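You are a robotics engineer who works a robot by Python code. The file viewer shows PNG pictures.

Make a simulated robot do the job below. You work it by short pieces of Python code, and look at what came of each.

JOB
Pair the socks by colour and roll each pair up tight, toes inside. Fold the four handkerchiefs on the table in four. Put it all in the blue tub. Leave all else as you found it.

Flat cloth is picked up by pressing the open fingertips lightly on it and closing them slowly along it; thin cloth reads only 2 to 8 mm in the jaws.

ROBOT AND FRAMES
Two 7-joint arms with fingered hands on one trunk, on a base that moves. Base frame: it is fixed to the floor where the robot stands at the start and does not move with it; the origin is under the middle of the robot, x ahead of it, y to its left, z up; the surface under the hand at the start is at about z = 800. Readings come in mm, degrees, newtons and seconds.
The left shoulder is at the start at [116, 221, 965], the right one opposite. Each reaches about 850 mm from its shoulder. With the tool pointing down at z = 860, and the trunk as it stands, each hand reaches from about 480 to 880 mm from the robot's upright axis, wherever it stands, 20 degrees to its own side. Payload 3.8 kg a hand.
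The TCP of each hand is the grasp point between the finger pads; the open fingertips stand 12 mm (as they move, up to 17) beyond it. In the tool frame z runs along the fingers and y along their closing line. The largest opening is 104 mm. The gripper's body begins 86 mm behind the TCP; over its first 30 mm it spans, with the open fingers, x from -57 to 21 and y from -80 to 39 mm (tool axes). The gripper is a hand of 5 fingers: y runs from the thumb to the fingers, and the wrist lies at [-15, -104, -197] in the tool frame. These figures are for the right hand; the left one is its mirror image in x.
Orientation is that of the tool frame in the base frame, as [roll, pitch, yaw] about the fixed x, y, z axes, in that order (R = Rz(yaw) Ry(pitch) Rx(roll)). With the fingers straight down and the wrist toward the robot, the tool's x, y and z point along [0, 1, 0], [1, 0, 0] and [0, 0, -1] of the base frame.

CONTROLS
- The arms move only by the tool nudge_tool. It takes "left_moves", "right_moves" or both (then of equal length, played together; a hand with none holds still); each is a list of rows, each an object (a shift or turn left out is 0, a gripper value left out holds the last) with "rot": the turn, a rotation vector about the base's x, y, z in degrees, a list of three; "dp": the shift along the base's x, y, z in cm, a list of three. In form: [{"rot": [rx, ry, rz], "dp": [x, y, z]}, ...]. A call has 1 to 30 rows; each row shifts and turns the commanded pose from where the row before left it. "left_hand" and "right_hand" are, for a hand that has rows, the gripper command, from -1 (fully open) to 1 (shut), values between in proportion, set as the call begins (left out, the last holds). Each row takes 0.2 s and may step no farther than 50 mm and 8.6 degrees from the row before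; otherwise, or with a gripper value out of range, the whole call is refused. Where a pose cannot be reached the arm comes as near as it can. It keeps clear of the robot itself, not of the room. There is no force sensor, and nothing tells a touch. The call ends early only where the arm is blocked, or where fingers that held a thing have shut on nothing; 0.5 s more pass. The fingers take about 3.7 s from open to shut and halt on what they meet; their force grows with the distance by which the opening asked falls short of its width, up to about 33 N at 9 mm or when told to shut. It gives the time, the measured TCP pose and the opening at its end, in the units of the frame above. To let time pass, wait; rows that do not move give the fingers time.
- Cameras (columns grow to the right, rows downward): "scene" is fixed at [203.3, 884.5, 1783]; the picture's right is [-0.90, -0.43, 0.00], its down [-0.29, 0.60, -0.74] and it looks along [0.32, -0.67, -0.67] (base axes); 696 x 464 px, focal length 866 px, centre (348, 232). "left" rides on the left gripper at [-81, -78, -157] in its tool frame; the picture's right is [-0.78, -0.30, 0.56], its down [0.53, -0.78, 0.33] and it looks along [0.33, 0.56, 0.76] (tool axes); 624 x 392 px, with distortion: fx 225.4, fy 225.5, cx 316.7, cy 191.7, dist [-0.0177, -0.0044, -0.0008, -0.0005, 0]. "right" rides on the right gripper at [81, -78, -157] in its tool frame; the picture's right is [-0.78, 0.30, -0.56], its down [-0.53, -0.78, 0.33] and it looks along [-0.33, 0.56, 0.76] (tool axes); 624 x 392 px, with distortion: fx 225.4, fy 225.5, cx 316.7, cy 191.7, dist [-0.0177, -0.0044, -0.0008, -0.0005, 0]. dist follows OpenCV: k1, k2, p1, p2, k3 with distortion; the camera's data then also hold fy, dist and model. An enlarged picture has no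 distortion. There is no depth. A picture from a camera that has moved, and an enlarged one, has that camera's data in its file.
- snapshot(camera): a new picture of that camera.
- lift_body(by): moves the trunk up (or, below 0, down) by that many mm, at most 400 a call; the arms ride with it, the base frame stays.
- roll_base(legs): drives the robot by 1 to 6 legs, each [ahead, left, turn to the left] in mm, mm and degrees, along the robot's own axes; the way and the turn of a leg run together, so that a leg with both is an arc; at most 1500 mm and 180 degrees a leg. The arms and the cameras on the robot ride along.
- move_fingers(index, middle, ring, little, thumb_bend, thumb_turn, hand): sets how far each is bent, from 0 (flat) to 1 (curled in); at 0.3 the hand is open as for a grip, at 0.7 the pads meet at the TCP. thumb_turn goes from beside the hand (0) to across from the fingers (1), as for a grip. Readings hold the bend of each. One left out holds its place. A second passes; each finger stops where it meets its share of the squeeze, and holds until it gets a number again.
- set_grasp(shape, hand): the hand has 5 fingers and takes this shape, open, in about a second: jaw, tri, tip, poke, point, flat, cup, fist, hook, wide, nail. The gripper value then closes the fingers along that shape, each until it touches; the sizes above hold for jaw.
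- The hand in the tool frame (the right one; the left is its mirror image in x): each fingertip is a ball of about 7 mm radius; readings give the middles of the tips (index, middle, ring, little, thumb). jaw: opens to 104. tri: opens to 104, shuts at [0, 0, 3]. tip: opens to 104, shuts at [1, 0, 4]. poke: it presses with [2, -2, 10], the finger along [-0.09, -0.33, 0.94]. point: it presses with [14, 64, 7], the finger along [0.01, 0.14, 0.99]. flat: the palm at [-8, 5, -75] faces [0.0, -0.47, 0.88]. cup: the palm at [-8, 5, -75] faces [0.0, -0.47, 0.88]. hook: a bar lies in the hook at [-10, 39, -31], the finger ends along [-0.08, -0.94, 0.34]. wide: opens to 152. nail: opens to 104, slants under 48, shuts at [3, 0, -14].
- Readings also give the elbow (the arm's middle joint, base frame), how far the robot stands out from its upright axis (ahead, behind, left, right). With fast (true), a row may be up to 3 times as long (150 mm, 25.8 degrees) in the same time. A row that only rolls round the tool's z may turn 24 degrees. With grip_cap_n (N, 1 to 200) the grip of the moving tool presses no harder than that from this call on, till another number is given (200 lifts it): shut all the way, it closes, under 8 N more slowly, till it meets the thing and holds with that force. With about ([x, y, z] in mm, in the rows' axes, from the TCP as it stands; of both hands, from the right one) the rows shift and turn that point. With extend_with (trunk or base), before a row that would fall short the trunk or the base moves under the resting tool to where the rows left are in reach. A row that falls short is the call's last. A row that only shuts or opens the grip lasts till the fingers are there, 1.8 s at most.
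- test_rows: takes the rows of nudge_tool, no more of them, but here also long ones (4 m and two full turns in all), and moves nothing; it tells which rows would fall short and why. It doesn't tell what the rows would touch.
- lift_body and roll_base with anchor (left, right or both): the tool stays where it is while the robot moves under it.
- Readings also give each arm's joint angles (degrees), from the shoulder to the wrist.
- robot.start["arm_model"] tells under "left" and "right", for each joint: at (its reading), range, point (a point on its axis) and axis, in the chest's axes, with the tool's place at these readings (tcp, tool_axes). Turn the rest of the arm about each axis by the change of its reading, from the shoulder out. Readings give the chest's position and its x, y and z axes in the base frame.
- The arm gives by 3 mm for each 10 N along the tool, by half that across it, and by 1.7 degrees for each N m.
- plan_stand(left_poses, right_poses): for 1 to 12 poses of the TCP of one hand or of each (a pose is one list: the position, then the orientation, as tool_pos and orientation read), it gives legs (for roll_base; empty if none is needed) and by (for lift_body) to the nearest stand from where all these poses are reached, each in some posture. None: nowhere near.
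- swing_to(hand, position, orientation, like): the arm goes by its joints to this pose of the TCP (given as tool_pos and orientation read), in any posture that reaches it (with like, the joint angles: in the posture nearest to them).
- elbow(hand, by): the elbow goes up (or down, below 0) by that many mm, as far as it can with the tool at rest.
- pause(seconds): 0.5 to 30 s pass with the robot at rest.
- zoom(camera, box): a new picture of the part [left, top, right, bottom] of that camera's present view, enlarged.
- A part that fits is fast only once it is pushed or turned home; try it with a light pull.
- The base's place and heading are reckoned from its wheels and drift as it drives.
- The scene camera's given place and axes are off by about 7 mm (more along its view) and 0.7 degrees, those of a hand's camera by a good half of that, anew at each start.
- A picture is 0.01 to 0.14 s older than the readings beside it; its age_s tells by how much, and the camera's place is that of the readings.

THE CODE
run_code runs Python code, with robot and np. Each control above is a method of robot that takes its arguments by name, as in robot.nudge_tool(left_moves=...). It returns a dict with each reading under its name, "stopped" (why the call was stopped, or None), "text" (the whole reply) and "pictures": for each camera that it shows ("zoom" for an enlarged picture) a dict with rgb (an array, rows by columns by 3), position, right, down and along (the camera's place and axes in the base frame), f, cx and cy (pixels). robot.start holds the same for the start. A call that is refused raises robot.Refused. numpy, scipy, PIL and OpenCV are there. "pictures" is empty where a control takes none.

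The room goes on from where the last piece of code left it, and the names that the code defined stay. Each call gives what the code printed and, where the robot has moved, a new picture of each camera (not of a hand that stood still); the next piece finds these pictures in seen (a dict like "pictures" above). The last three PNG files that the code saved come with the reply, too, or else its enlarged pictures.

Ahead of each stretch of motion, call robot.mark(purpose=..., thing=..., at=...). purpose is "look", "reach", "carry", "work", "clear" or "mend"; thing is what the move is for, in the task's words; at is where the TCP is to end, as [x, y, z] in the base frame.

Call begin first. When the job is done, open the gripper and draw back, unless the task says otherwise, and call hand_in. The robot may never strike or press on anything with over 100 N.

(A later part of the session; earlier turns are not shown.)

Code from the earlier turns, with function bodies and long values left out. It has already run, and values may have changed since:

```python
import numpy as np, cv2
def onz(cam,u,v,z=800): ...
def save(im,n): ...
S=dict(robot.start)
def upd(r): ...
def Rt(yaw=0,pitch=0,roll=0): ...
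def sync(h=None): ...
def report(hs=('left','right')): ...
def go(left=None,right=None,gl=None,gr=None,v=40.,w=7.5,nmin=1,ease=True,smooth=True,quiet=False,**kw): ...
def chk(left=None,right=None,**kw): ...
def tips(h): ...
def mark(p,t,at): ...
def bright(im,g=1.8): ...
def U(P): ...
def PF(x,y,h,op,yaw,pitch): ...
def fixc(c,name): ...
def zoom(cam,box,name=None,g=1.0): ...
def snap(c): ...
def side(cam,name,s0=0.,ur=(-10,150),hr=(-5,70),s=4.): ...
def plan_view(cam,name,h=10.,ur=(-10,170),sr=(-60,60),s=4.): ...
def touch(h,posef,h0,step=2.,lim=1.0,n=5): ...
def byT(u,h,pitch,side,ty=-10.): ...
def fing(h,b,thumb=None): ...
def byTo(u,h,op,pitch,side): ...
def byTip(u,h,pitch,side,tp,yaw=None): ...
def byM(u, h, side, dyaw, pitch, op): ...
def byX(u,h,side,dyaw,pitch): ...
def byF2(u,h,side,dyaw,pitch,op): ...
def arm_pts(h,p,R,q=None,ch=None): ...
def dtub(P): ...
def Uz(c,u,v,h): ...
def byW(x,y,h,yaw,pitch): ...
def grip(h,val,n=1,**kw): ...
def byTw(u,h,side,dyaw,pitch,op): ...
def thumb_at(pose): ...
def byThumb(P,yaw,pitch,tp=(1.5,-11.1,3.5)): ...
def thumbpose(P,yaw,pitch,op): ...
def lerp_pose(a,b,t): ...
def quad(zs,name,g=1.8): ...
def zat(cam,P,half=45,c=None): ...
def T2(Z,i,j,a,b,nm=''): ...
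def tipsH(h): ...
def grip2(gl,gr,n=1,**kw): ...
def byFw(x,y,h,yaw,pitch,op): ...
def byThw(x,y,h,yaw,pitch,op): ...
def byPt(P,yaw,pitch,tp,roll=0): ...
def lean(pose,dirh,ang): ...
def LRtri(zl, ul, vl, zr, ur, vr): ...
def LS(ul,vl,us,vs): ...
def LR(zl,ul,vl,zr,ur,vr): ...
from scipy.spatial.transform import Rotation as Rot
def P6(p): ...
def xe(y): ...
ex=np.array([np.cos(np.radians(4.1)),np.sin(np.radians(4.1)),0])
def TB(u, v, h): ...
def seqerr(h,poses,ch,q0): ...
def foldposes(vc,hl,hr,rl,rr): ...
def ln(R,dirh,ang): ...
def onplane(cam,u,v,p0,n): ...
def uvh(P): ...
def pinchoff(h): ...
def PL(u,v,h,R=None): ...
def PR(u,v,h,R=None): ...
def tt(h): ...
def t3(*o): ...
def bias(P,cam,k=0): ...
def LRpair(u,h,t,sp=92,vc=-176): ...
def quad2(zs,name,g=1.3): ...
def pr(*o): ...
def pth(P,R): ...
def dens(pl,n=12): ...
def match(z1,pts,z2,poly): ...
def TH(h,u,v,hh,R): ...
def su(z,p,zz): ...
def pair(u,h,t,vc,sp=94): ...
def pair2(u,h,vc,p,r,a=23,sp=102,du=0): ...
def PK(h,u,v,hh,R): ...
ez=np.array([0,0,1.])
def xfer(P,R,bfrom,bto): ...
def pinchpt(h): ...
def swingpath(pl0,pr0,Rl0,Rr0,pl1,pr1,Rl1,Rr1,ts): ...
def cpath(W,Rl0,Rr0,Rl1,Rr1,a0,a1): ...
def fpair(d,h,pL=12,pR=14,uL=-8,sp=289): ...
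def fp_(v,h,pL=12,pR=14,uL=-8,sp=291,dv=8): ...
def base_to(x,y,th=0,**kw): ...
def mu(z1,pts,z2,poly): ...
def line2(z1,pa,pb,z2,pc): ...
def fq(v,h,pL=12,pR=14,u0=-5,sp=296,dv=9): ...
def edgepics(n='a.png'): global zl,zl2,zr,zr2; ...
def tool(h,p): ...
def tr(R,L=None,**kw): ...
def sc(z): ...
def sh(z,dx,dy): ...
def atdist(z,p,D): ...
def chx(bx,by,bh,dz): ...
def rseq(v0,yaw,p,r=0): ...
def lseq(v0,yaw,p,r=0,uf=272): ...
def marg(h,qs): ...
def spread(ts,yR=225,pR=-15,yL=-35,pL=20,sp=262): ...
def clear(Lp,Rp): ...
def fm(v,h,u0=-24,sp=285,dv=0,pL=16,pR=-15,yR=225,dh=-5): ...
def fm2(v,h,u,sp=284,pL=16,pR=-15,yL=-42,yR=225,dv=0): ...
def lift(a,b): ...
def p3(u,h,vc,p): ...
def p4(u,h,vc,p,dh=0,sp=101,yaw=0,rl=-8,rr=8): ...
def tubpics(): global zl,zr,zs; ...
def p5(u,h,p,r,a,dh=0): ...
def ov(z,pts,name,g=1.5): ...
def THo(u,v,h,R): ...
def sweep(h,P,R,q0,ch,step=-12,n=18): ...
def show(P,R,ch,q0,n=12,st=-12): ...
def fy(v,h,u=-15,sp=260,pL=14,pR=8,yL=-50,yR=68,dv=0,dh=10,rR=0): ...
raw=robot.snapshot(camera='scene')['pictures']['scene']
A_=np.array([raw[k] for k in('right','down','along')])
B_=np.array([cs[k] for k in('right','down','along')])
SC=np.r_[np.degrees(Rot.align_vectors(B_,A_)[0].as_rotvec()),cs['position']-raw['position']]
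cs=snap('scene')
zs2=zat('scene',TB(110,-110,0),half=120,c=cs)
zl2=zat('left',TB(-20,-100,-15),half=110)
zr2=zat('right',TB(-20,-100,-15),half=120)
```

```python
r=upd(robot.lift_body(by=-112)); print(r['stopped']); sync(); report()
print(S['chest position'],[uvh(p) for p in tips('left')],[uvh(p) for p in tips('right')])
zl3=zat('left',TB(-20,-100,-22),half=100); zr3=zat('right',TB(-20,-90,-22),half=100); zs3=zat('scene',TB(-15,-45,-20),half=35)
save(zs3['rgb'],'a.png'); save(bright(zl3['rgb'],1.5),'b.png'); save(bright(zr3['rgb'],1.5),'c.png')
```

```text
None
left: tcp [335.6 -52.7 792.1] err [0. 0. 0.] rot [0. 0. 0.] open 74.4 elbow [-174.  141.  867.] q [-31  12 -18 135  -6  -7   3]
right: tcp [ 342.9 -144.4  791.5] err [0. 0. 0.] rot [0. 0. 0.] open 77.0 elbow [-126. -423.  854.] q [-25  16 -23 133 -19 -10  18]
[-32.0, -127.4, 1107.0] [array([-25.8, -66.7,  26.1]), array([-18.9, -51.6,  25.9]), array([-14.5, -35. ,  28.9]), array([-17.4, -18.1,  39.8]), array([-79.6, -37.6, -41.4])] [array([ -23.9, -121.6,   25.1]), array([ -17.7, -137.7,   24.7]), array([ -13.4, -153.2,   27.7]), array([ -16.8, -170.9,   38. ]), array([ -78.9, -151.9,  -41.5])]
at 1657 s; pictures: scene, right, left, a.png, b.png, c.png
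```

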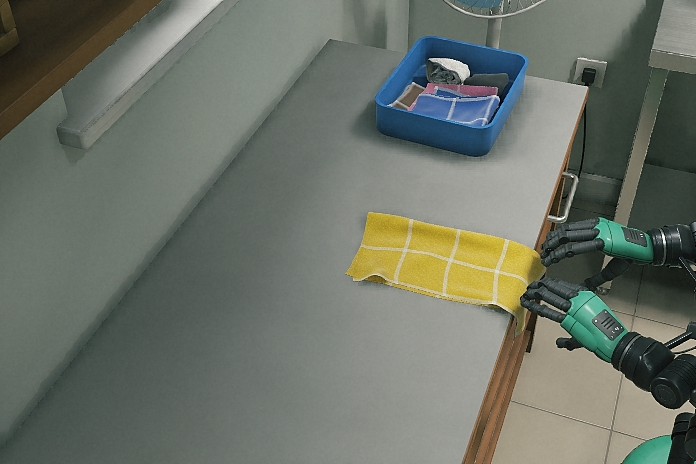

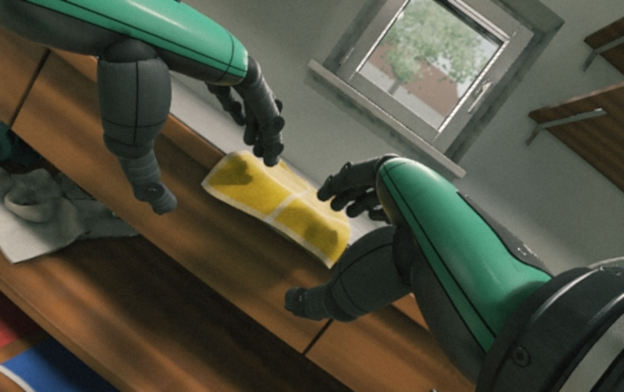

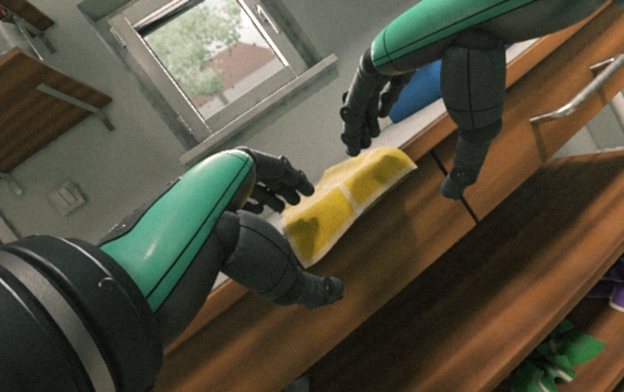

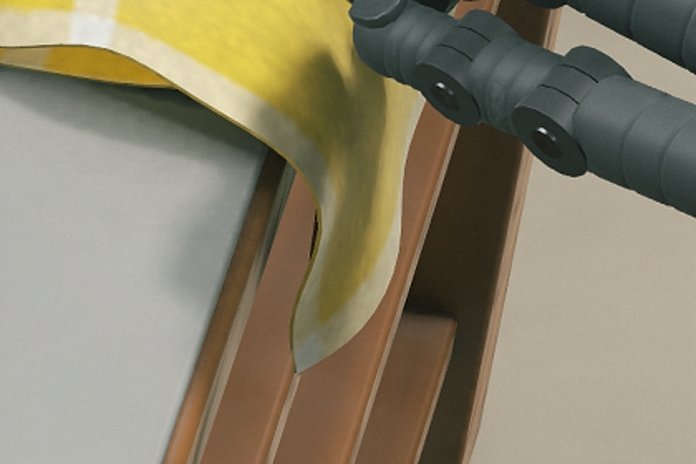

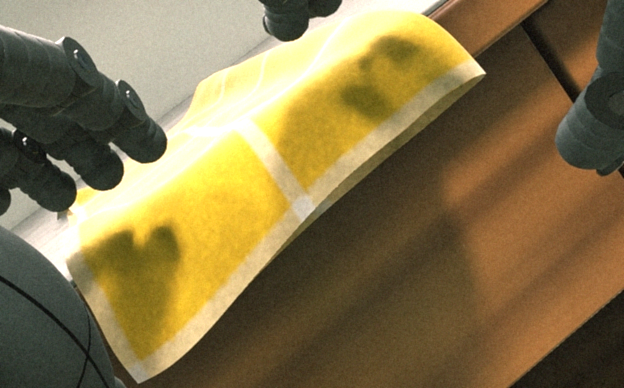

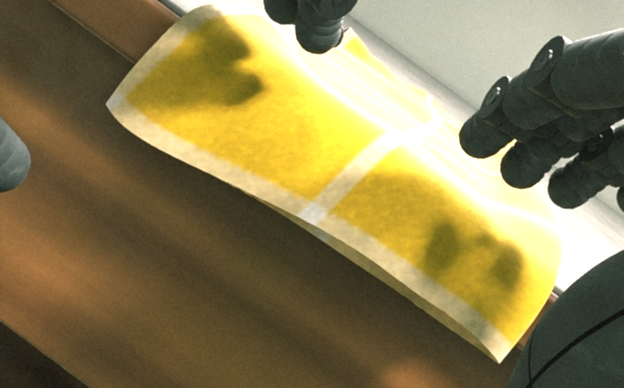

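```python
print('L corner',t3((zl2,167,356),(zl3,138,383)),'mid',t3((zl2,313,211),(zl3,313,212)),'loop',t3((zl2,456,95),(zl3,485,74)))
print('R corner',t3((zr2,144,113),(zr3,106,103)),'mid',t3((zr2,293,210),(zr3,303,219)),'loop',t3((zr2,433,322),(zr3,500,364)))
print('L hem',mu(zl3,[(170,367),(195,340),(225,305),(262,265),(360,168),(420,122)],zl2,[(167,356),(195,350),(212,337),(225,322),(250,287),(280,247),(313,211),(365,167),(410,127),(456,95)]))
print('R hem',mu(zr3,[(130,131),(170,155),(230,186),(370,258),(430,298),(465,328)],zr2,[(144,113),(152,135),(175,152),(220,172),(260,193),(293,210),(340,240),(380,275),(433,322)]))
print('L rim',mu(zl3,[(432,14),(447,2)],zl2,[(395,28),(420,10),(432,1)]),'band bottom',mu(zl3,[(480,52),(520,20)],zl2,[(440,58),(475,30),(505,3)]))
print('R rim',mu(zr3,[(163,2),(180,15)],zr2,[(156,2),(205,40)]),'band bottom',mu(zr3,[(60,10),(125,58)],zr2,[(72,2),(120,40),(170,77)]))
```

```text
L corner (array([-12.3, -16.9, -39.3]), np.float64(0.2)) mid (array([-14.8, -98.2, -28.8]), np.float64(0.1)) loop (array([ -18.5, -172.3,  -26.3]), np.float64(0.3))
R corner (array([-21.5, -16.2, -40.6]), np.float64(1.4)) mid (array([-22.6, -94.3, -30.1]), np.float64(2.1)) loop (array([ -23.3, -171.3,  -28.1]), np.float64(0.5))
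L hem [([-19.0, -30.0, -39.0], 0.1), ([-21.0, -42.0, -36.0], 0.1), ([-20.0, -56.0, -34.0], 0.2), ([-16.0, -74.0, -32.0], 0.0), ([-18.0, -120.0, -26.0], 0.5), ([-16.0, -146.0, -26.0], 0.0)]
R hem [([-25.0, -28.0, -42.0], 0.2), ([-26.0, -45.0, -40.0], 0.1), ([-22.0, -65.0, -37.0], 0.0), ([-23.0, -117.0, -27.0], 0.4), ([-26.0, -140.0, -24.0], 0.0), ([-26.0, -154.0, -25.0], 0.2)]
L rim [([7.0, -182.0, -3.0], 0.1), ([5.0, -188.0, -3.0], 0.2)] band bottom [([2.0, -186.0, -25.0], 0.2), ([2.0, -206.0, -24.0], 0.2)]
R rim [([-8.0, -4.0, -4.0], 0.4), ([-9.0, -13.0, -4.0], 0.4)] band bottom [([-12.0, 23.0, -28.0], 0.1), ([-11.0, -5.0, -28.0], 0.0)]
at 1657 s; pictures: none, as the robot has not moved
```

```python
def sp2(L,R,pL=60,pR=56,y=-38.,aL=-20,aR=28):
    o=np.array([0,y,3.]); RL_=Rt(aL,pL,0); RR_=Rt(aR,pR,0)
    return (TB(*L)-RL_@o,RL_),(TB(*R)-RR_@o,RR_)
A=[sp2((-60,-42,-47),(-60,-149,-40)),sp2((-8,-43,-47),(-10,-148,-40))]
B=[sp2((-9,-43,-37),(-12,-148,-33)),sp2((-13,-43,-29),(-17,-148,-25)),sp2((-19,-44,-18),(-22,-148,-16)),sp2((-22,-44,-6),(-25,-148,-5))]
print([clear(*a).min() for a in A+B])
if chk([a[0] for a in A+B],[a[1] for a in A+B],v=12,w=3):
    go([A[0][0]],[A[0][1]],gl=-0.19,gr=-0.19,v=10,w=3)
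    print(np.round(tt('left')),np.round(tt('right')))
    print([uvh(p) for p in tips('left')],[uvh(p) for p in tips('right')])
    if min(tips('left')[:4,2].min(),tips('right')[:4,2].min())-797>16:
        go([A[1][0]],[A[1][1]],v=10,w=3)
        print([uvh(p) for p in tips('left')],[uvh(p) for p in tips('right')])
    zl3=zat('left',TB(-15,-100,-28),half=110); zr3=zat('right',TB(-15,-90,-28),half=110); zs3=zat('scene',TB(-15,-45,-25),half=35)
    save(zs3['rgb'],'a.png'); save(bright(zl3['rgb'],1.5),'b.png'); save(bright(zr3['rgb'],1.5),'c.png')
```

```text
[np.int64(89), np.int64(87), np.int64(86), np.int64(86), np.int64(85), np.int64(85)]
14 rows: every row is in reach
left fingertips at the last pose, as now bent (base frame): [[404.0, -66.0, 860.0], [410.0, -50.0, 861.0], [413.0, -33.0, 863.0], [407.0, -15.0, 871.0], [363.0, -44.0, 782.0]]
right fingertips at the last pose, as now bent (base frame): [[410.0, -123.0, 858.0], [418.0, -138.0, 858.0], [423.0, -153.0, 860.0], [420.0, -172.0, 869.0], [368.0, -152.0, 783.0]]
left: tcp [343.8 -52.1 783.1] err [ 0.  -0.2 -1.3] rot [0.1 0.1 0. ] open 61.3 elbow [-165.  144.  861.] q [-28  13 -17 124  -5  14   4]
right: tcp [ 352.3 -144.2  787.9] err [-0.3  0.3 -2.3] rot [-0.2 -0.2 -0.1] open 62.4 elbow [-129. -407.  852.] q [-25  13 -21 126 -20   5  17]
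[[ -6.  38.   4.]
 [ 11.  38.   4.]
 [ 28.  39.   0.]
 [ 44.  41. -11.]
 [  0. -39.   4.]] [[  6.  38.   4.]
 [-11.  39.   4.]
 [-27.  39.   0.]
 [-43.  40. -11.]
 [ -0. -39.   3.]]
[array([-26.8, -63.3,  17. ]), array([-20.5, -48.2,  17.3]), array([-15.6, -31.3,  19.6]), array([-17.5, -13.7,  27.3]), array([-60. , -41.9, -49.5])] [array([ -22.8, -125.8,   20.2]), array([ -15.9, -140.7,   20.5]), array([ -12.4, -156.7,   23.5]), array([ -14.1, -174.9,   31. ]), array([ -60.5, -149.1,  -42.9])]
left: tcp [396.  -49.7 783. ] err [ 0.3 -0.5 -1.4] rot [0.2 0.2 0. ] open 61.3 elbow [-118.  146.  835.] q [-18  13 -18 119  -4   9   6]
right: tcp [ 402.2 -139.8  787.4] err [-0.2  0.1 -2.8] rot [-0.3 -0.1 -0.1] open 62.4 elbow [ -79. -408.  829.] q [-14  14 -22 120 -18   1  19]
[array([ 25.5, -64.7,  16.9]), array([ 31.8, -49.6,  17.2]), array([ 36.7, -32.6,  19.5]), array([ 34.8, -15. ,  27.2]), array([ -7.8, -43.2, -49.6])] [array([  27.3, -125. ,   19.7]), array([  34.3, -139.9,   19.9]), array([  37.7, -155.9,   23. ]), array([  36.1, -174. ,   30.5]), array([ -10.4, -148.3,  -43.4])]
at 1661 s; pictures: scene, right, left, a.png, b.png, c.png
```

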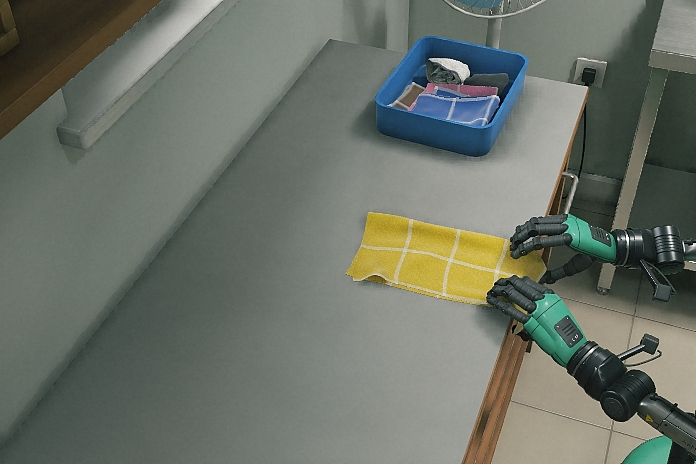

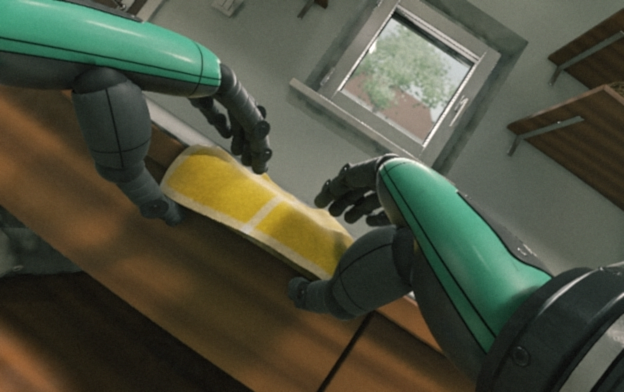

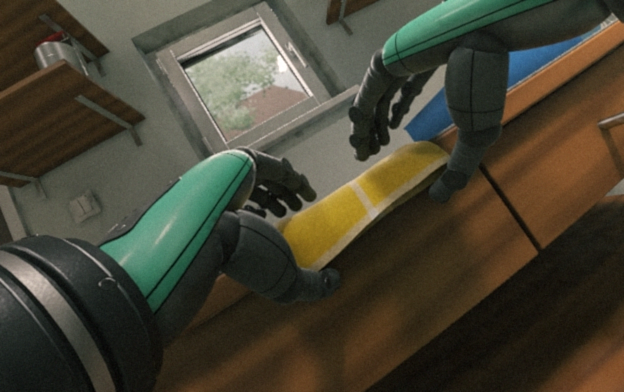

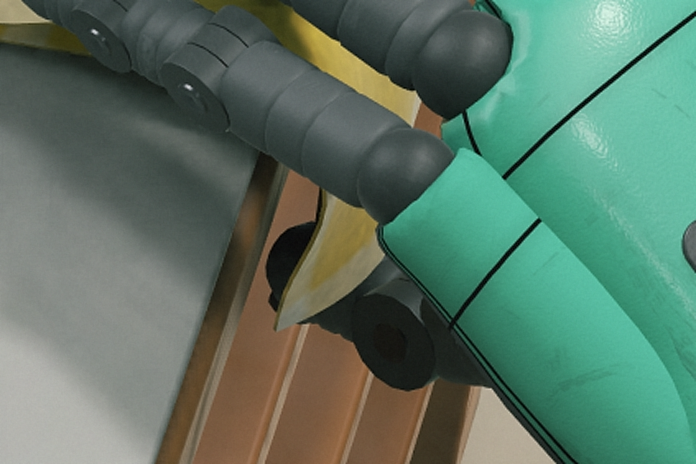

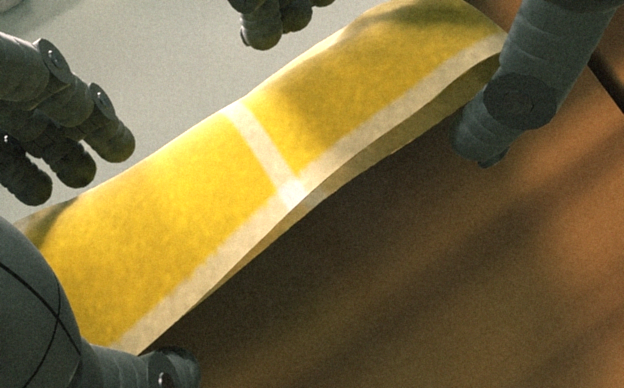

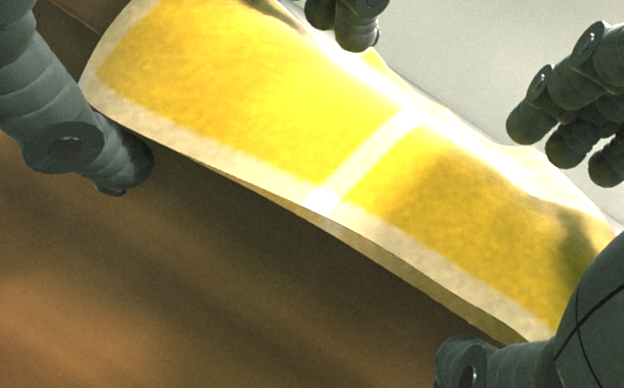

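```python
B=[sp2((-8,-43,-37),(-11,-148,-32)),sp2((-12,-43,-28),(-15,-148,-23)),sp2((-17,-44,-17),(-20,-148,-14))]
go([a[0] for a in B],[a[1] for a in B],v=6,w=3)
print(uvh(tips('left')[4]),uvh(tips('right')[4]))
zl3=zat('left',TB(-25,-95,-15),half=110); zr3=zat('right',TB(-25,-95,-15),half=110); zs3=zat('scene',TB(-20,-45,-15),half=35)
save(zs3['rgb'],'a.png'); save(bright(zl3['rgb'],1.3),'b.png'); save(bright(zr3['rgb'],1.3),'c.png')
```

```text
left: tcp [386.8 -50.8 812.9] err [-0.   0.  -1.5] rot [0.1 0.1 0.1] open 61.3 elbow [-128.  148.  840.] q [-20  13 -17 126  -4   5   6]
right: tcp [ 392.2 -140.3  814.1] err [-0.2  0.3 -2.1] rot [-0.3 -0.3 -0.1] open 62.4 elbow [ -86. -415.  833.] q [-16  15 -22 126 -17  -3  19]
[-17.  -43.7 -19.7] [ -20.4 -148.2  -16.7]
at 1663 s; pictures: scene, right, left, a.png, b.png, c.png
```

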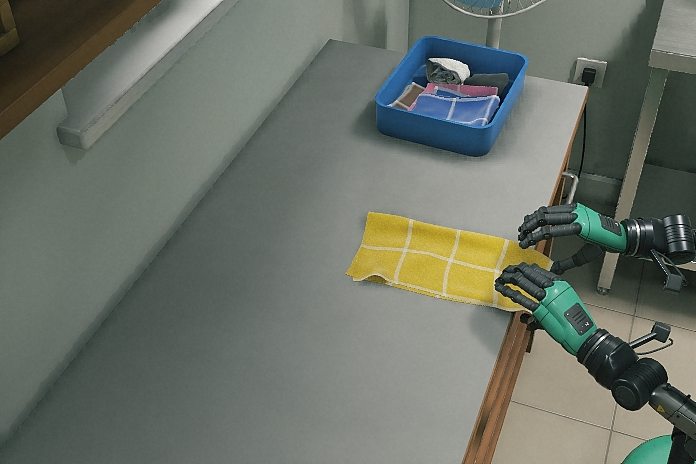

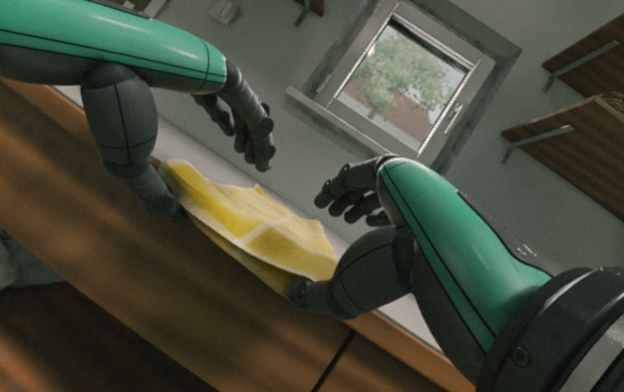

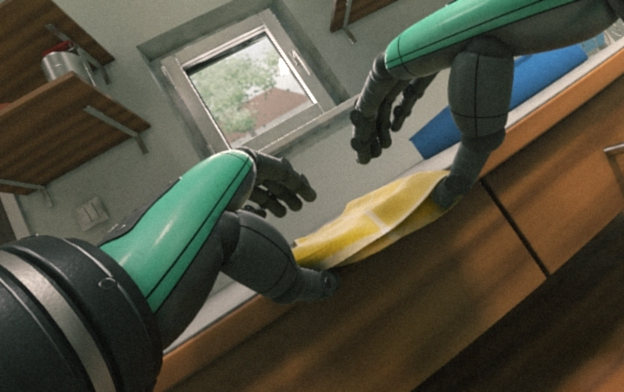

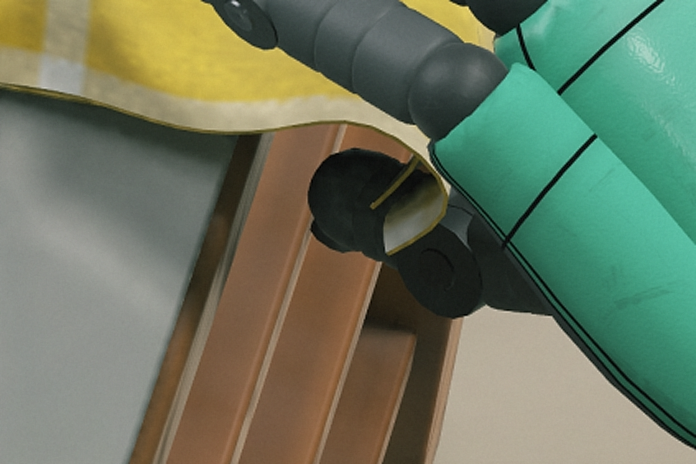

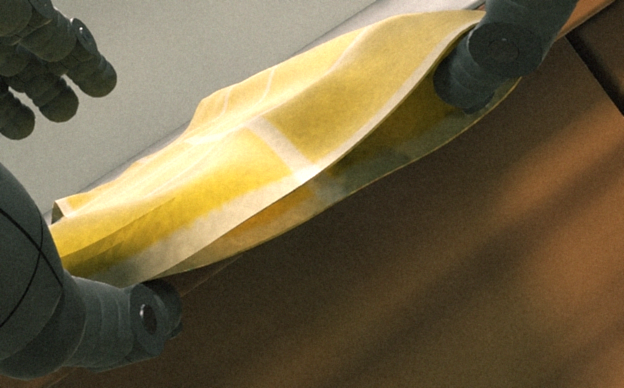

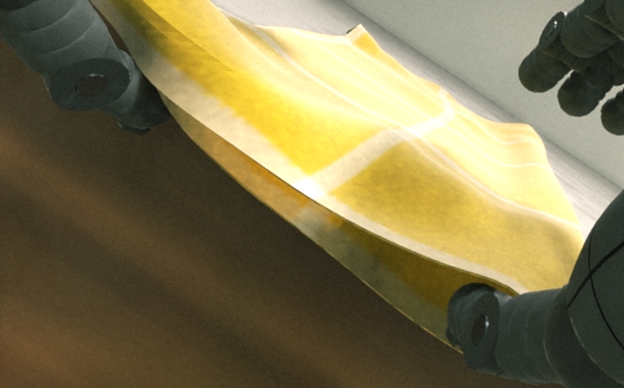

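```python
zrA=zat('right',TB(-20,-135,-22),half=70); zlA=zat('left',TB(-20,-140,-22),half=50)
mark('mend','yellow handkerchief',sp2((-22,-44,-8),(-22,-150,-8))[1][0])
B=[sp2((-20,-44,-12),(-21,-150,-28)),sp2((-22,-44,-8),(-20,-157,-42))]
go([a[0] for a in B],[a[1] for a in B],v=8,w=3)
print(uvh(tips('left')[4]),uvh(tips('right')[4]))
zrB=zat('right',TB(-20,-135,-22),half=70); zlB=zat('left',TB(-20,-140,-22),half=50); zs3=zat('scene',TB(-20,-45,-5),half=35)
save(zs3['rgb'],'a.png'); quad([zlA,zlB],'b.png',1.3); quad([zrA,zrB],'c.png',1.3)
```

```text
left: tcp [382.1 -50.8 821.5] err [ 0.3  0.4 -1.9] rot [0.1 0.1 0. ] open 61.3 elbow [-133.  149.  843.] q [-21  13 -17 128  -4   4   6]
right: tcp [ 393.2 -149.6  785.8] err [ 0.1  0.  -2.4] rot [-0.2 -0.2 -0.2] open 62.4 elbow [ -89. -415.  834.] q [-16  15 -20 122 -17   2  19]
[-21.7 -43.4 -11.1] [ -20.1 -157.4  -45. ]
624 388
624 388
at 1664 s; pictures: scene, right, left, a.png, b.png, c.png
```

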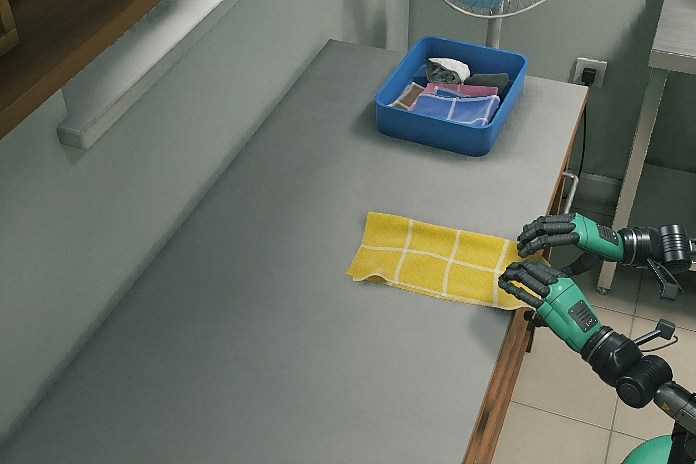

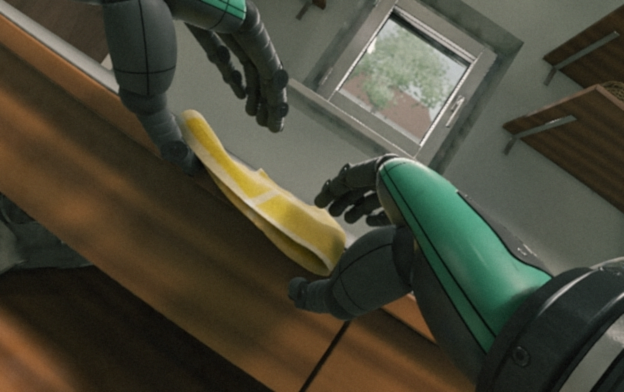

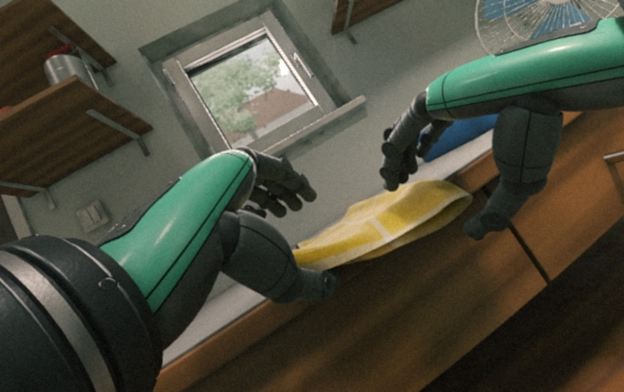

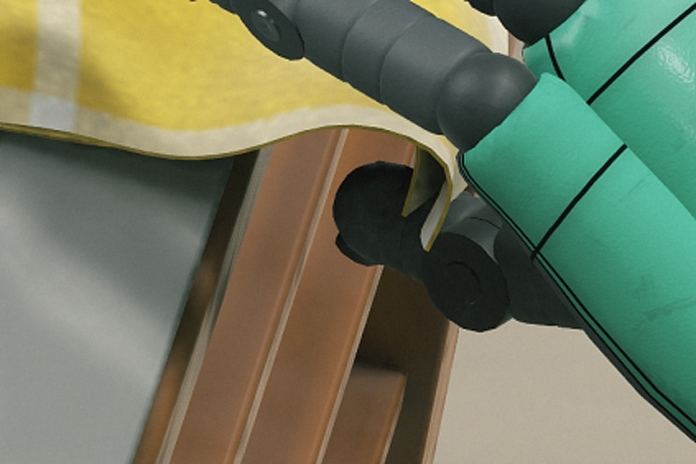

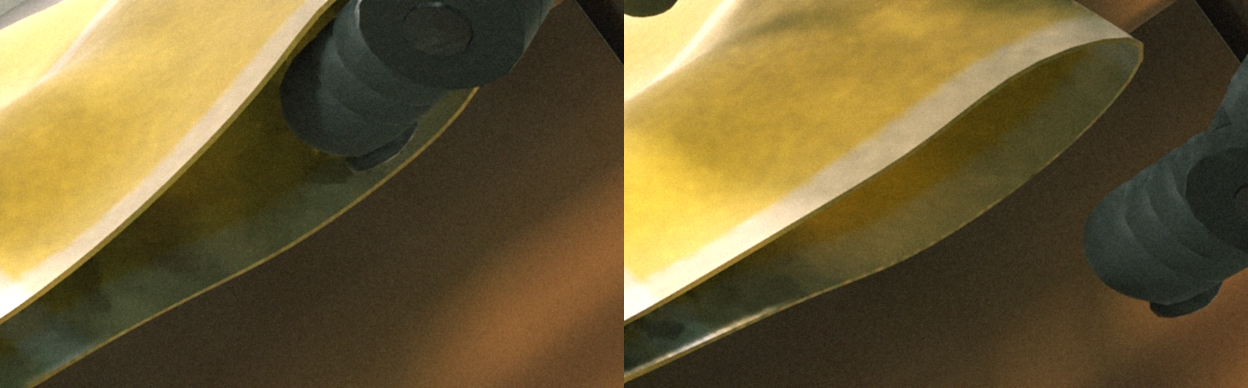

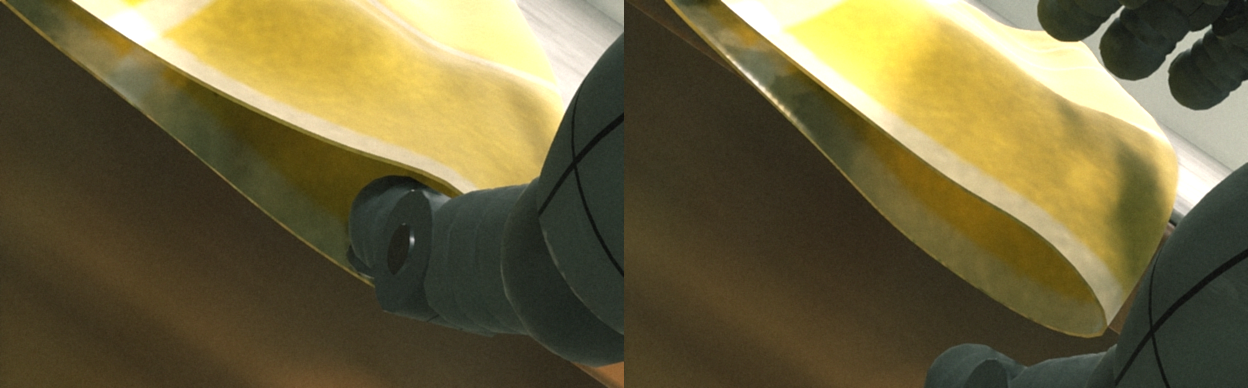

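```python
print('loop end',t3((zlB,518,48),(zrB,482,330)))
pl=[(x-624,y) for x,y in [(1125,85),(1100,115),(1040,170),(960,230),(880,272),(800,302),(720,336)]]
pr=[(x-624,y) for x,y in [(1106,330),(1090,337),(1040,322),(980,288),(920,245),(870,200),(800,128),(740,70),(690,20)]]
print(mu(zlB,pl,zrB,pr))
for uu in(-12,-18,-24):
    print(uu,[uvh(onplane(zrB,*p,TB(uu,-150,0),ex)) for p in pr[:7]])
```

```text
loop end (array([ -25.5, -171.4,  -21.2]), np.float64(1.7))
[([-16.0, -173.0, -25.0], 0.0), ([-7.0, -174.0, -30.0], 0.0), ([7.0, -168.0, -35.0], 0.1), ([20.0, -160.0, -41.0], 0.0), ([50.0, -157.0, -49.0], 0.1), ([116.0, -164.0, -67.0], 0.0), ([212.0, -171.0, -92.0], 0.1)]
-12 [array([ -12. , -173.6,  -26. ]), array([ -12. , -171.9,  -28.7]), array([ -12. , -162.9,  -31.7]), array([ -12. , -150.5,  -32.9]), array([ -12. , -137.1,  -32.8]), array([ -12. , -124.8,  -31.4]), array([ -12. , -106.5,  -28. ])]
-18 [array([ -18. , -172.5,  -24.6]), array([ -18. , -170.9,  -27.2]), array([ -18. , -162.2,  -30.1]), array([ -18. , -150.2,  -31.3]), array([ -18. , -137.2,  -31.2]), array([ -18. , -125.4,  -29.8]), array([ -18. , -107.6,  -26.5])]
-24 [array([ -24. , -171.5,  -23.3]), array([ -24. , -169.9,  -25.8]), array([ -24. , -161.5,  -28.6]), array([ -24. , -150. ,  -29.7]), array([ -24. , -137.4,  -29.6]), array([ -24. , -125.9,  -28.3]), array([ -24. , -108.8,  -25.1])]
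at 1664 s; pictures: none, as the robot has not moved
```

```python
def RT_(u,v,h,p=58): return sp2((0,0,0),(u,v,h+3),pR=p)[1]
go(None,[RT_(-10,-157,-44),RT_(1,-157,-43.5)],v=7,w=3)
print(uvh(tips('right')[4]),[uvh(p)[2] for p in tips('right')[:4]])
go(None,[RT_(0,-157,-38.5),RT_(-7,-157,-35.5),RT_(-12,-156,-29),RT_(-17,-155,-20)],v=4,w=3)
print(uvh(tips('right')[4]))
zrB=zat('right',TB(-20,-135,-15),half=70); zlB=zat('left',TB(-20,-140,-15),half=50)
save(bright(zlB['rgb'],1.3),'a.png'); save(bright(zrB['rgb'],1.3),'b.png')
```

```text
right: tcp [ 412.9 -148.7  788.3] err [-0.1 -0.  -2. ] rot [-0.2 -0.3 -0.1] open 62.4 elbow [ -72. -410.  827.] q [-13  14 -20 118 -16   4  20]
[   0.8 -157.4  -43.2] [np.float64(21.5), np.float64(21.8), np.float64(24.7), np.float64(31.8)]
right: tcp [ 394.9 -147.8  811.3] err [-0.   0.2 -2.5] rot [-0.2 -0.3 -0.1] open 62.4 elbow [ -88. -415.  834.] q [-16  15 -21 125 -17   1  19]
[ -17.1 -155.3  -20.2]
at 1668 s; pictures: scene, right, a.png, b.png
```

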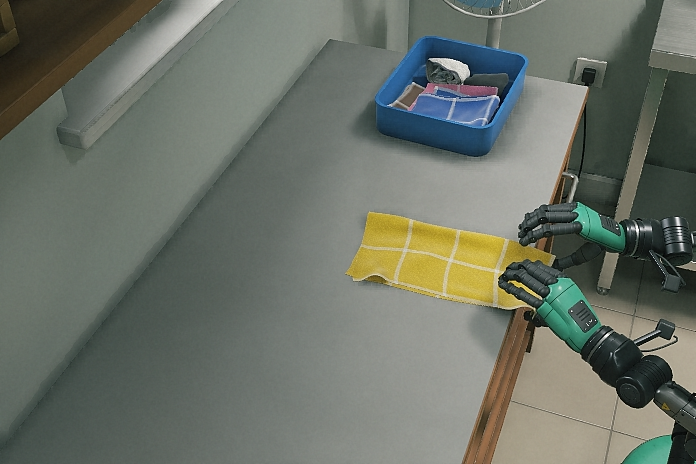

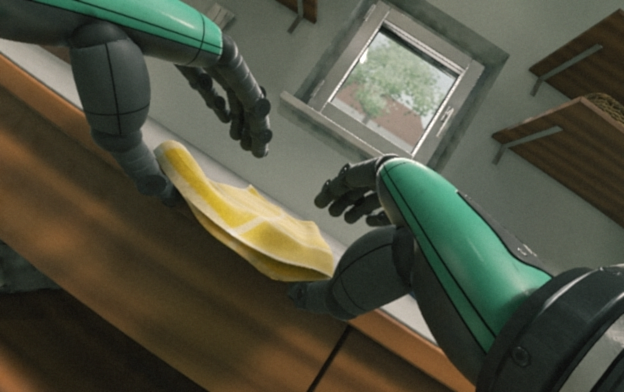

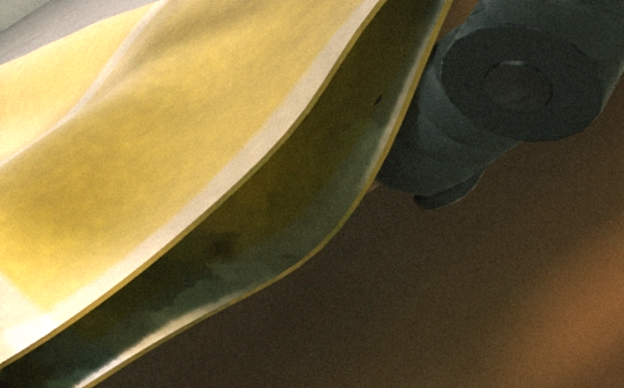

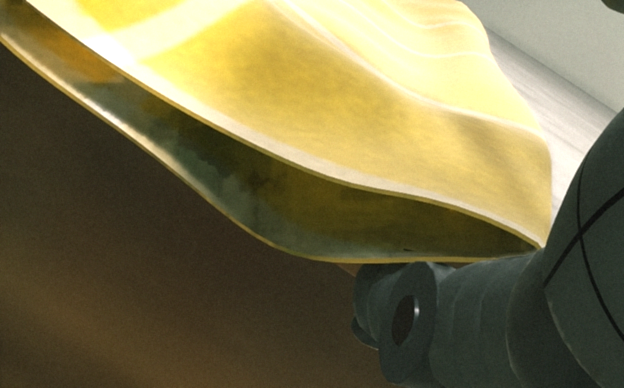

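```python
def BT(L,R,y=-38.,p=58): return sp2((L[0],L[1],L[2]+3),(R[0],R[1],R[2]+3),pL=p+1,pR=p-1,y=y)
B=[BT((-22,-43,-5),(-19,-152,-8)),BT((-21,-43,4),(-19,-149,4))]
go([a[0] for a in B],[a[1] for a in B],v=6,w=3)
print(uvh(tips('left')[4]),uvh(tips('right')[4]))
zl3=zat('left',TB(-25,-95,8),half=110); zr3=zat('right',TB(-25,-95,8),half=110); zs3=zat('scene',TB(-20,-95,8),half=70)
save(zs3['rgb'],'a.png'); save(bright(zl3['rgb'],1.2),'b.png'); save(bright(zr3['rgb'],1.2),'c.png')
```

```text
left: tcp [383.6 -50.6 836.7] err [ 0.3 -0.3 -1.4] rot [ 0.1 -0.1 -0. ] open 61.3 elbow [-131.  152.  842.] q [-21  14 -17 131  -4   0   6]
right: tcp [ 392.9 -141.7  834.9] err [-0.1  0.1 -2.6] rot [-0.2 -0.5 -0.2] open 62.4 elbow [ -84. -419.  833.] q [-15  16 -22 129 -16  -5  19]
[-20.6 -43.1   4.3] [ -19.1 -149.3    3.7]
at 1669 s; pictures: scene, right, left, a.png, b.png, c.png
```

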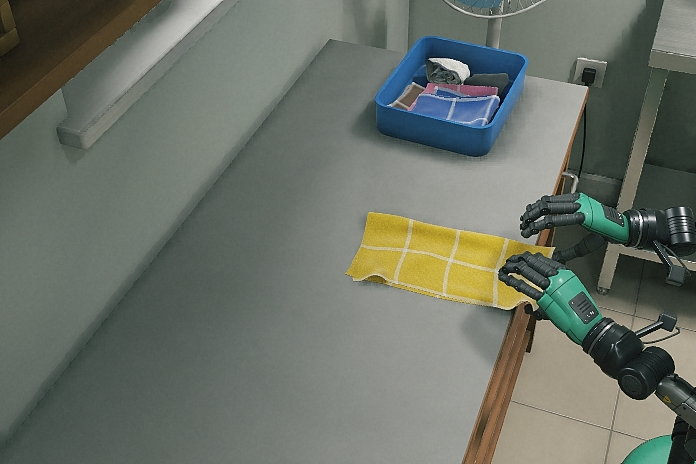

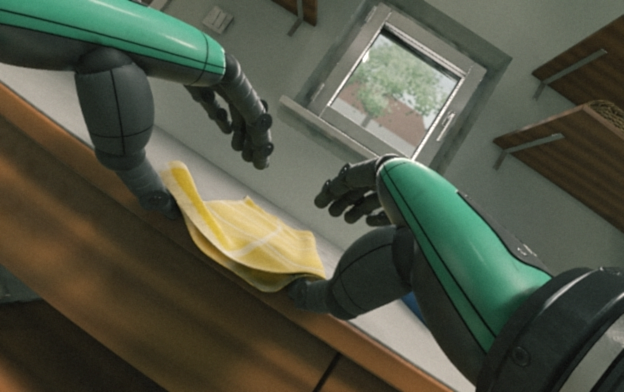

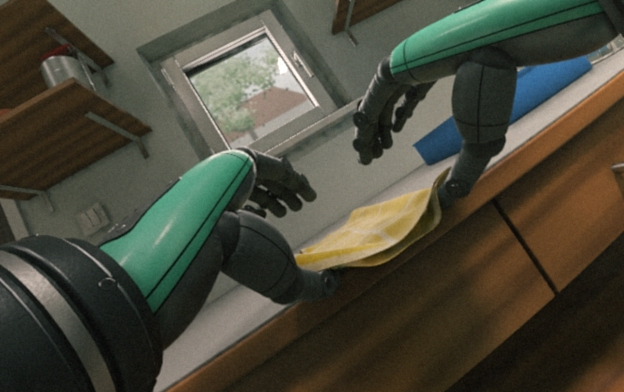

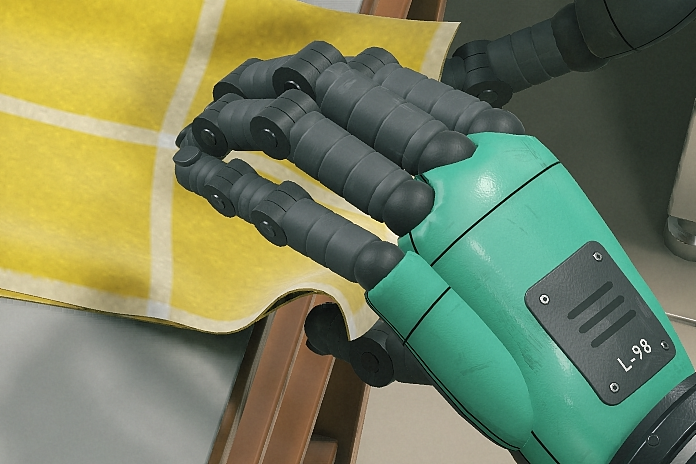

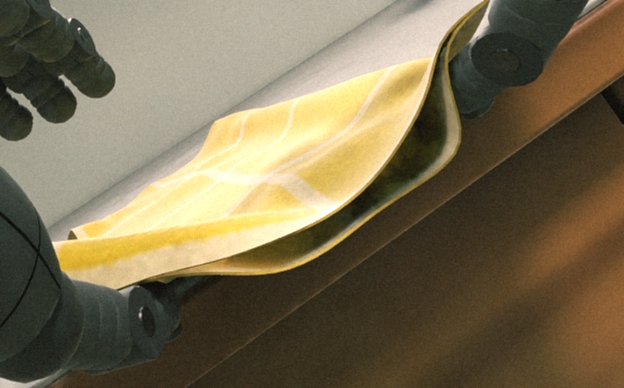

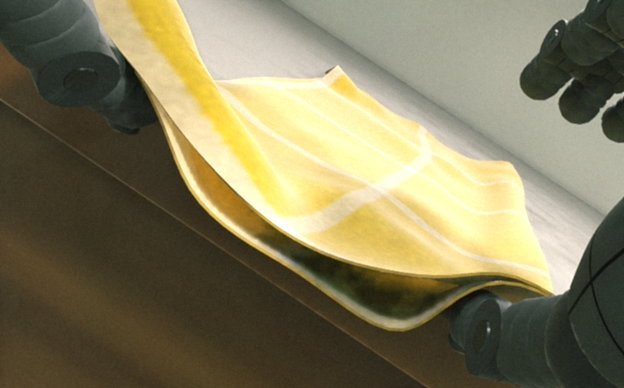

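```python
E=BT((-22,-43,9),(-18,-149,9),y=-17.)
go([E[0]],[E[1]],gl=0.6,gr=0.6,nmin=8,ease=False)
print(np.round(tt('left')),np.round(tt('right')),uvh(tips('left')[4]),uvh(tips('right')[4]))
zl3=zat('left',TB(-25,-95,15),half=110); zr3=zat('right',TB(-25,-95,15),half=110); zs3=zat('scene',TB(-20,-60,12),half=45)
save(zs3['rgb'],'a.png'); save(bright(zl3['rgb'],1.2),'b.png'); save(bright(zr3['rgb'],1.2),'c.png')
```

```text
left: tcp [372.2 -46.6 823.9] err [ 0.1  0.1 -1.2] rot [ 0.1 -0.1 -0. ] open 21.8 elbow [-142.  154.  849.] q [-23  14 -17 130  -4   3   6]
right: tcp [ 384.2 -147.2  822.5] err [ 0.3 -0.1 -2.4] rot [-0.1 -0.5 -0.2] open 20.4 elbow [ -96. -419.  838.] q [-18  16 -21 128 -17  -1  19]
[[ -6.  18.   4.]
 [ 11.  18.   3.]
 [ 28.  18.   0.]
 [ 43.  21. -12.]
 [ -0. -19.   2.]] [[  6.  18.   3.]
 [-10.  17.   4.]
 [-27.  18.  -0.]
 [-44.  20. -12.]
 [  0. -18.   3.]] [-23.5 -42.4   9.1] [ -18.4 -149.3    9.2]
at 1671 s; pictures: scene, right, left, a.png, b.png, c.png
```

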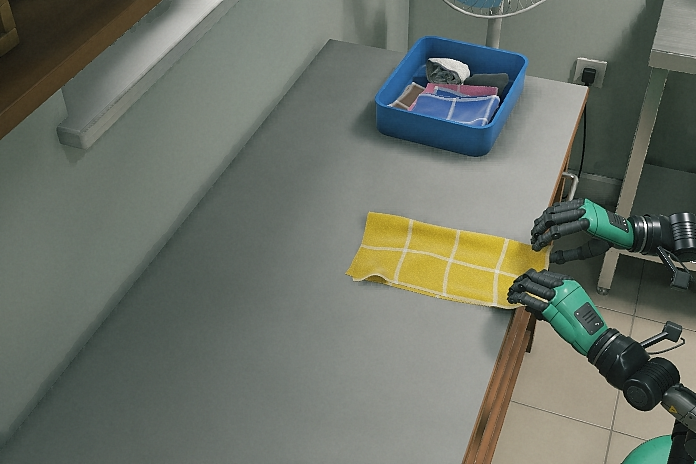

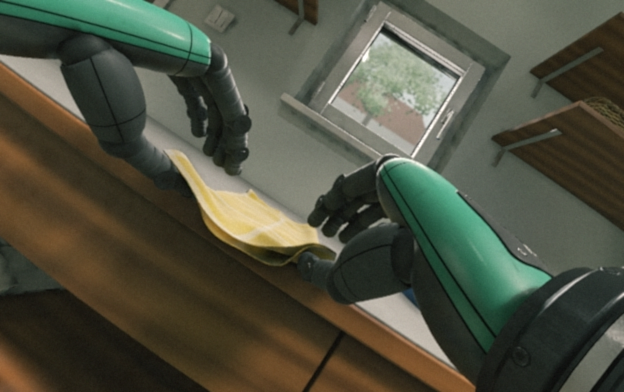

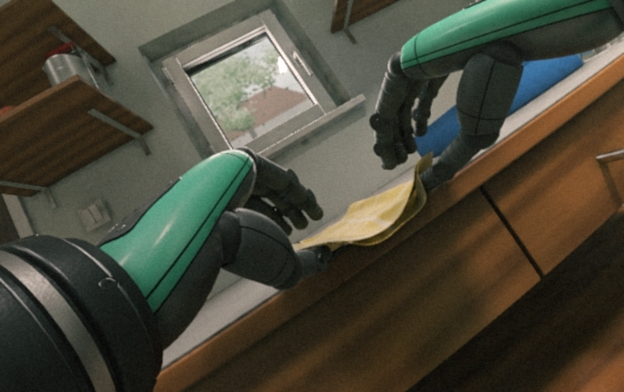

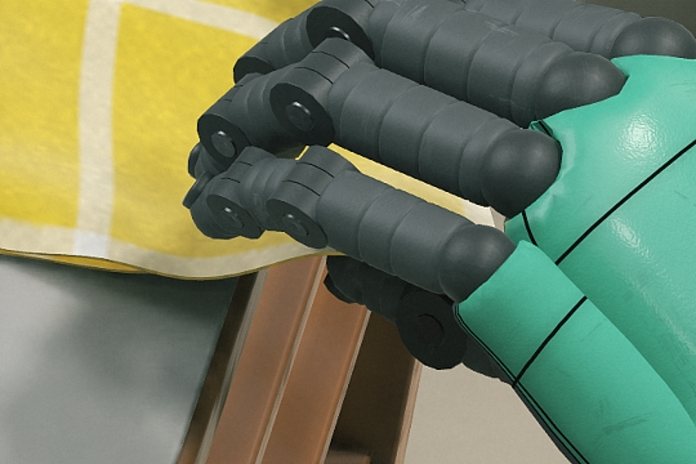

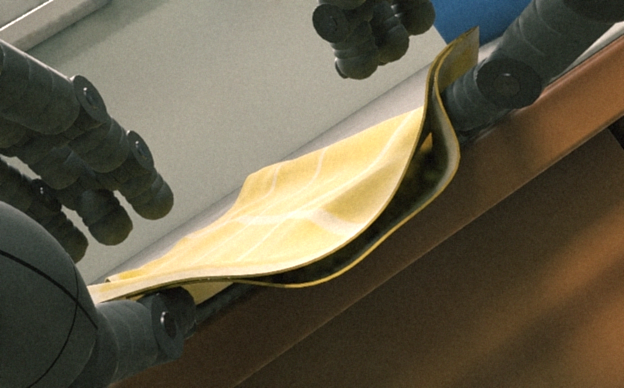

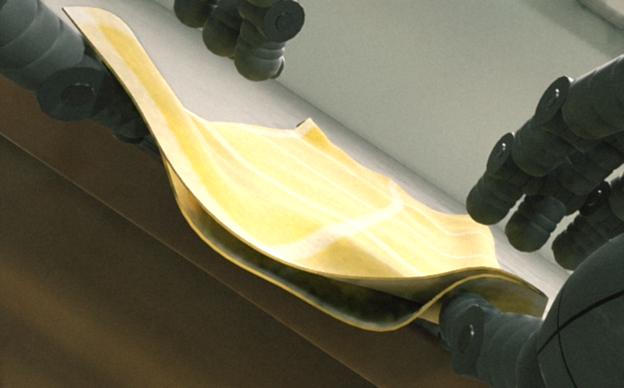

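```python
print('corner',t3((zr3,65,8),(zs3,492,207)))
print('side',mu(zs3,[(440,222),(330,254),(280,266),(240,277)],zr3,[(65,8),(100,7),(130,30),(160,75),(185,110),(200,121),(240,126),(295,129)]))
print('loop end',t3((zl3,478,27),(zr3,548,296)))
zz=zat('right',tips('left')[4]+8*ez,half=35); save(bright(zz['rgb'],1.0),'a.png')
zz2=zat('left',tips('left')[4]+8*ez,half=45); save(bright(zz2['rgb'],1.2),'b.png')
```

```text
corner (array([-54.1, -37.8,  34. ]), np.float64(15.6))
side [([-35.0, -64.0, 18.0], 0.2), ([-17.0, -53.0, 13.0], 0.0), ([-8.0, -48.0, 11.0], 0.1), ([-1.0, -44.0, 9.0], 0.2)]
loop end (array([ -28.7, -164.8,   29. ]), np.float64(0.7))
at 1671 s; pictures: a.png, b.png
```

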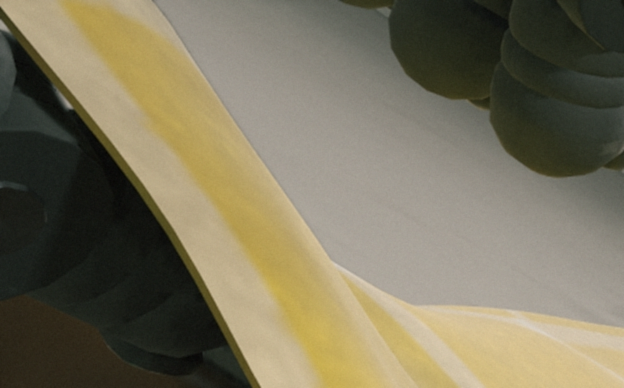

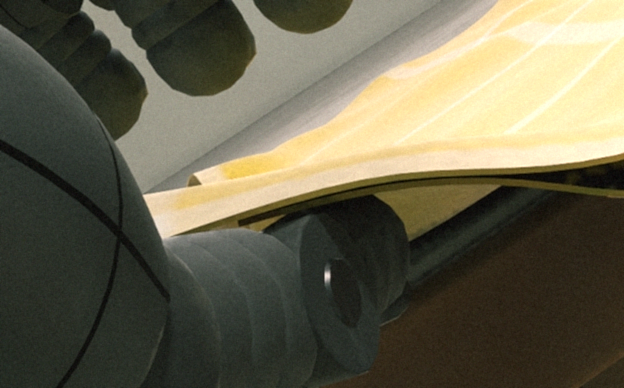

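```python
upd(robot.move_fingers(hand='left',index=.76,middle=.76,thumb_bend=.71))
upd(robot.move_fingers(hand='right',index=.76,middle=.76,thumb_bend=.71))
print(S['left_bend'],S['right_bend'],S['left_opening'],S['right_opening'])
print(np.round(tt('left')),np.round(tt('right')))
oL=pinchoff('left'); oR=pinchoff('right'); print(oL,oR,uvh(pinchpt('left')),uvh(pinchpt('right')))
zl3=zat('left',TB(-25,-95,18),half=110); zr3=zat('right',TB(-25,-95,18),half=110); zs3=zat('scene',TB(100,-100,5),half=125)
save(zs3['rgb'],'a.png'); save(bright(zl3['rgb'],1.2),'b.png'); save(bright(zr3['rgb'],1.2),'c.png')
```

```text
[0.74, 0.75, 0.62, 0.62, 0.7, 1.0] [0.74, 0.75, 0.62, 0.62, 0.69, 1.0] 0.2 0.1
[[ -4.  -0.  -2.]
 [ 11.  -2.  -6.]
 [ 28.  18.   0.]
 [ 42.  21. -12.]
 [ -0. -14.   5.]] [[  6.  -1.  -2.]
 [-10.  -2.  -6.]
 [-27.  18.   2.]
 [-44.  20. -12.]
 [  1. -12.   5.]]
[-1.9 -7.   1.4] [ 3.7 -6.4  1.2] [-19.1 -46.3  20. ] [ -15.4 -144.    19.5]
at 1674 s; pictures: scene, right, left, a.png, b.png, c.png
```

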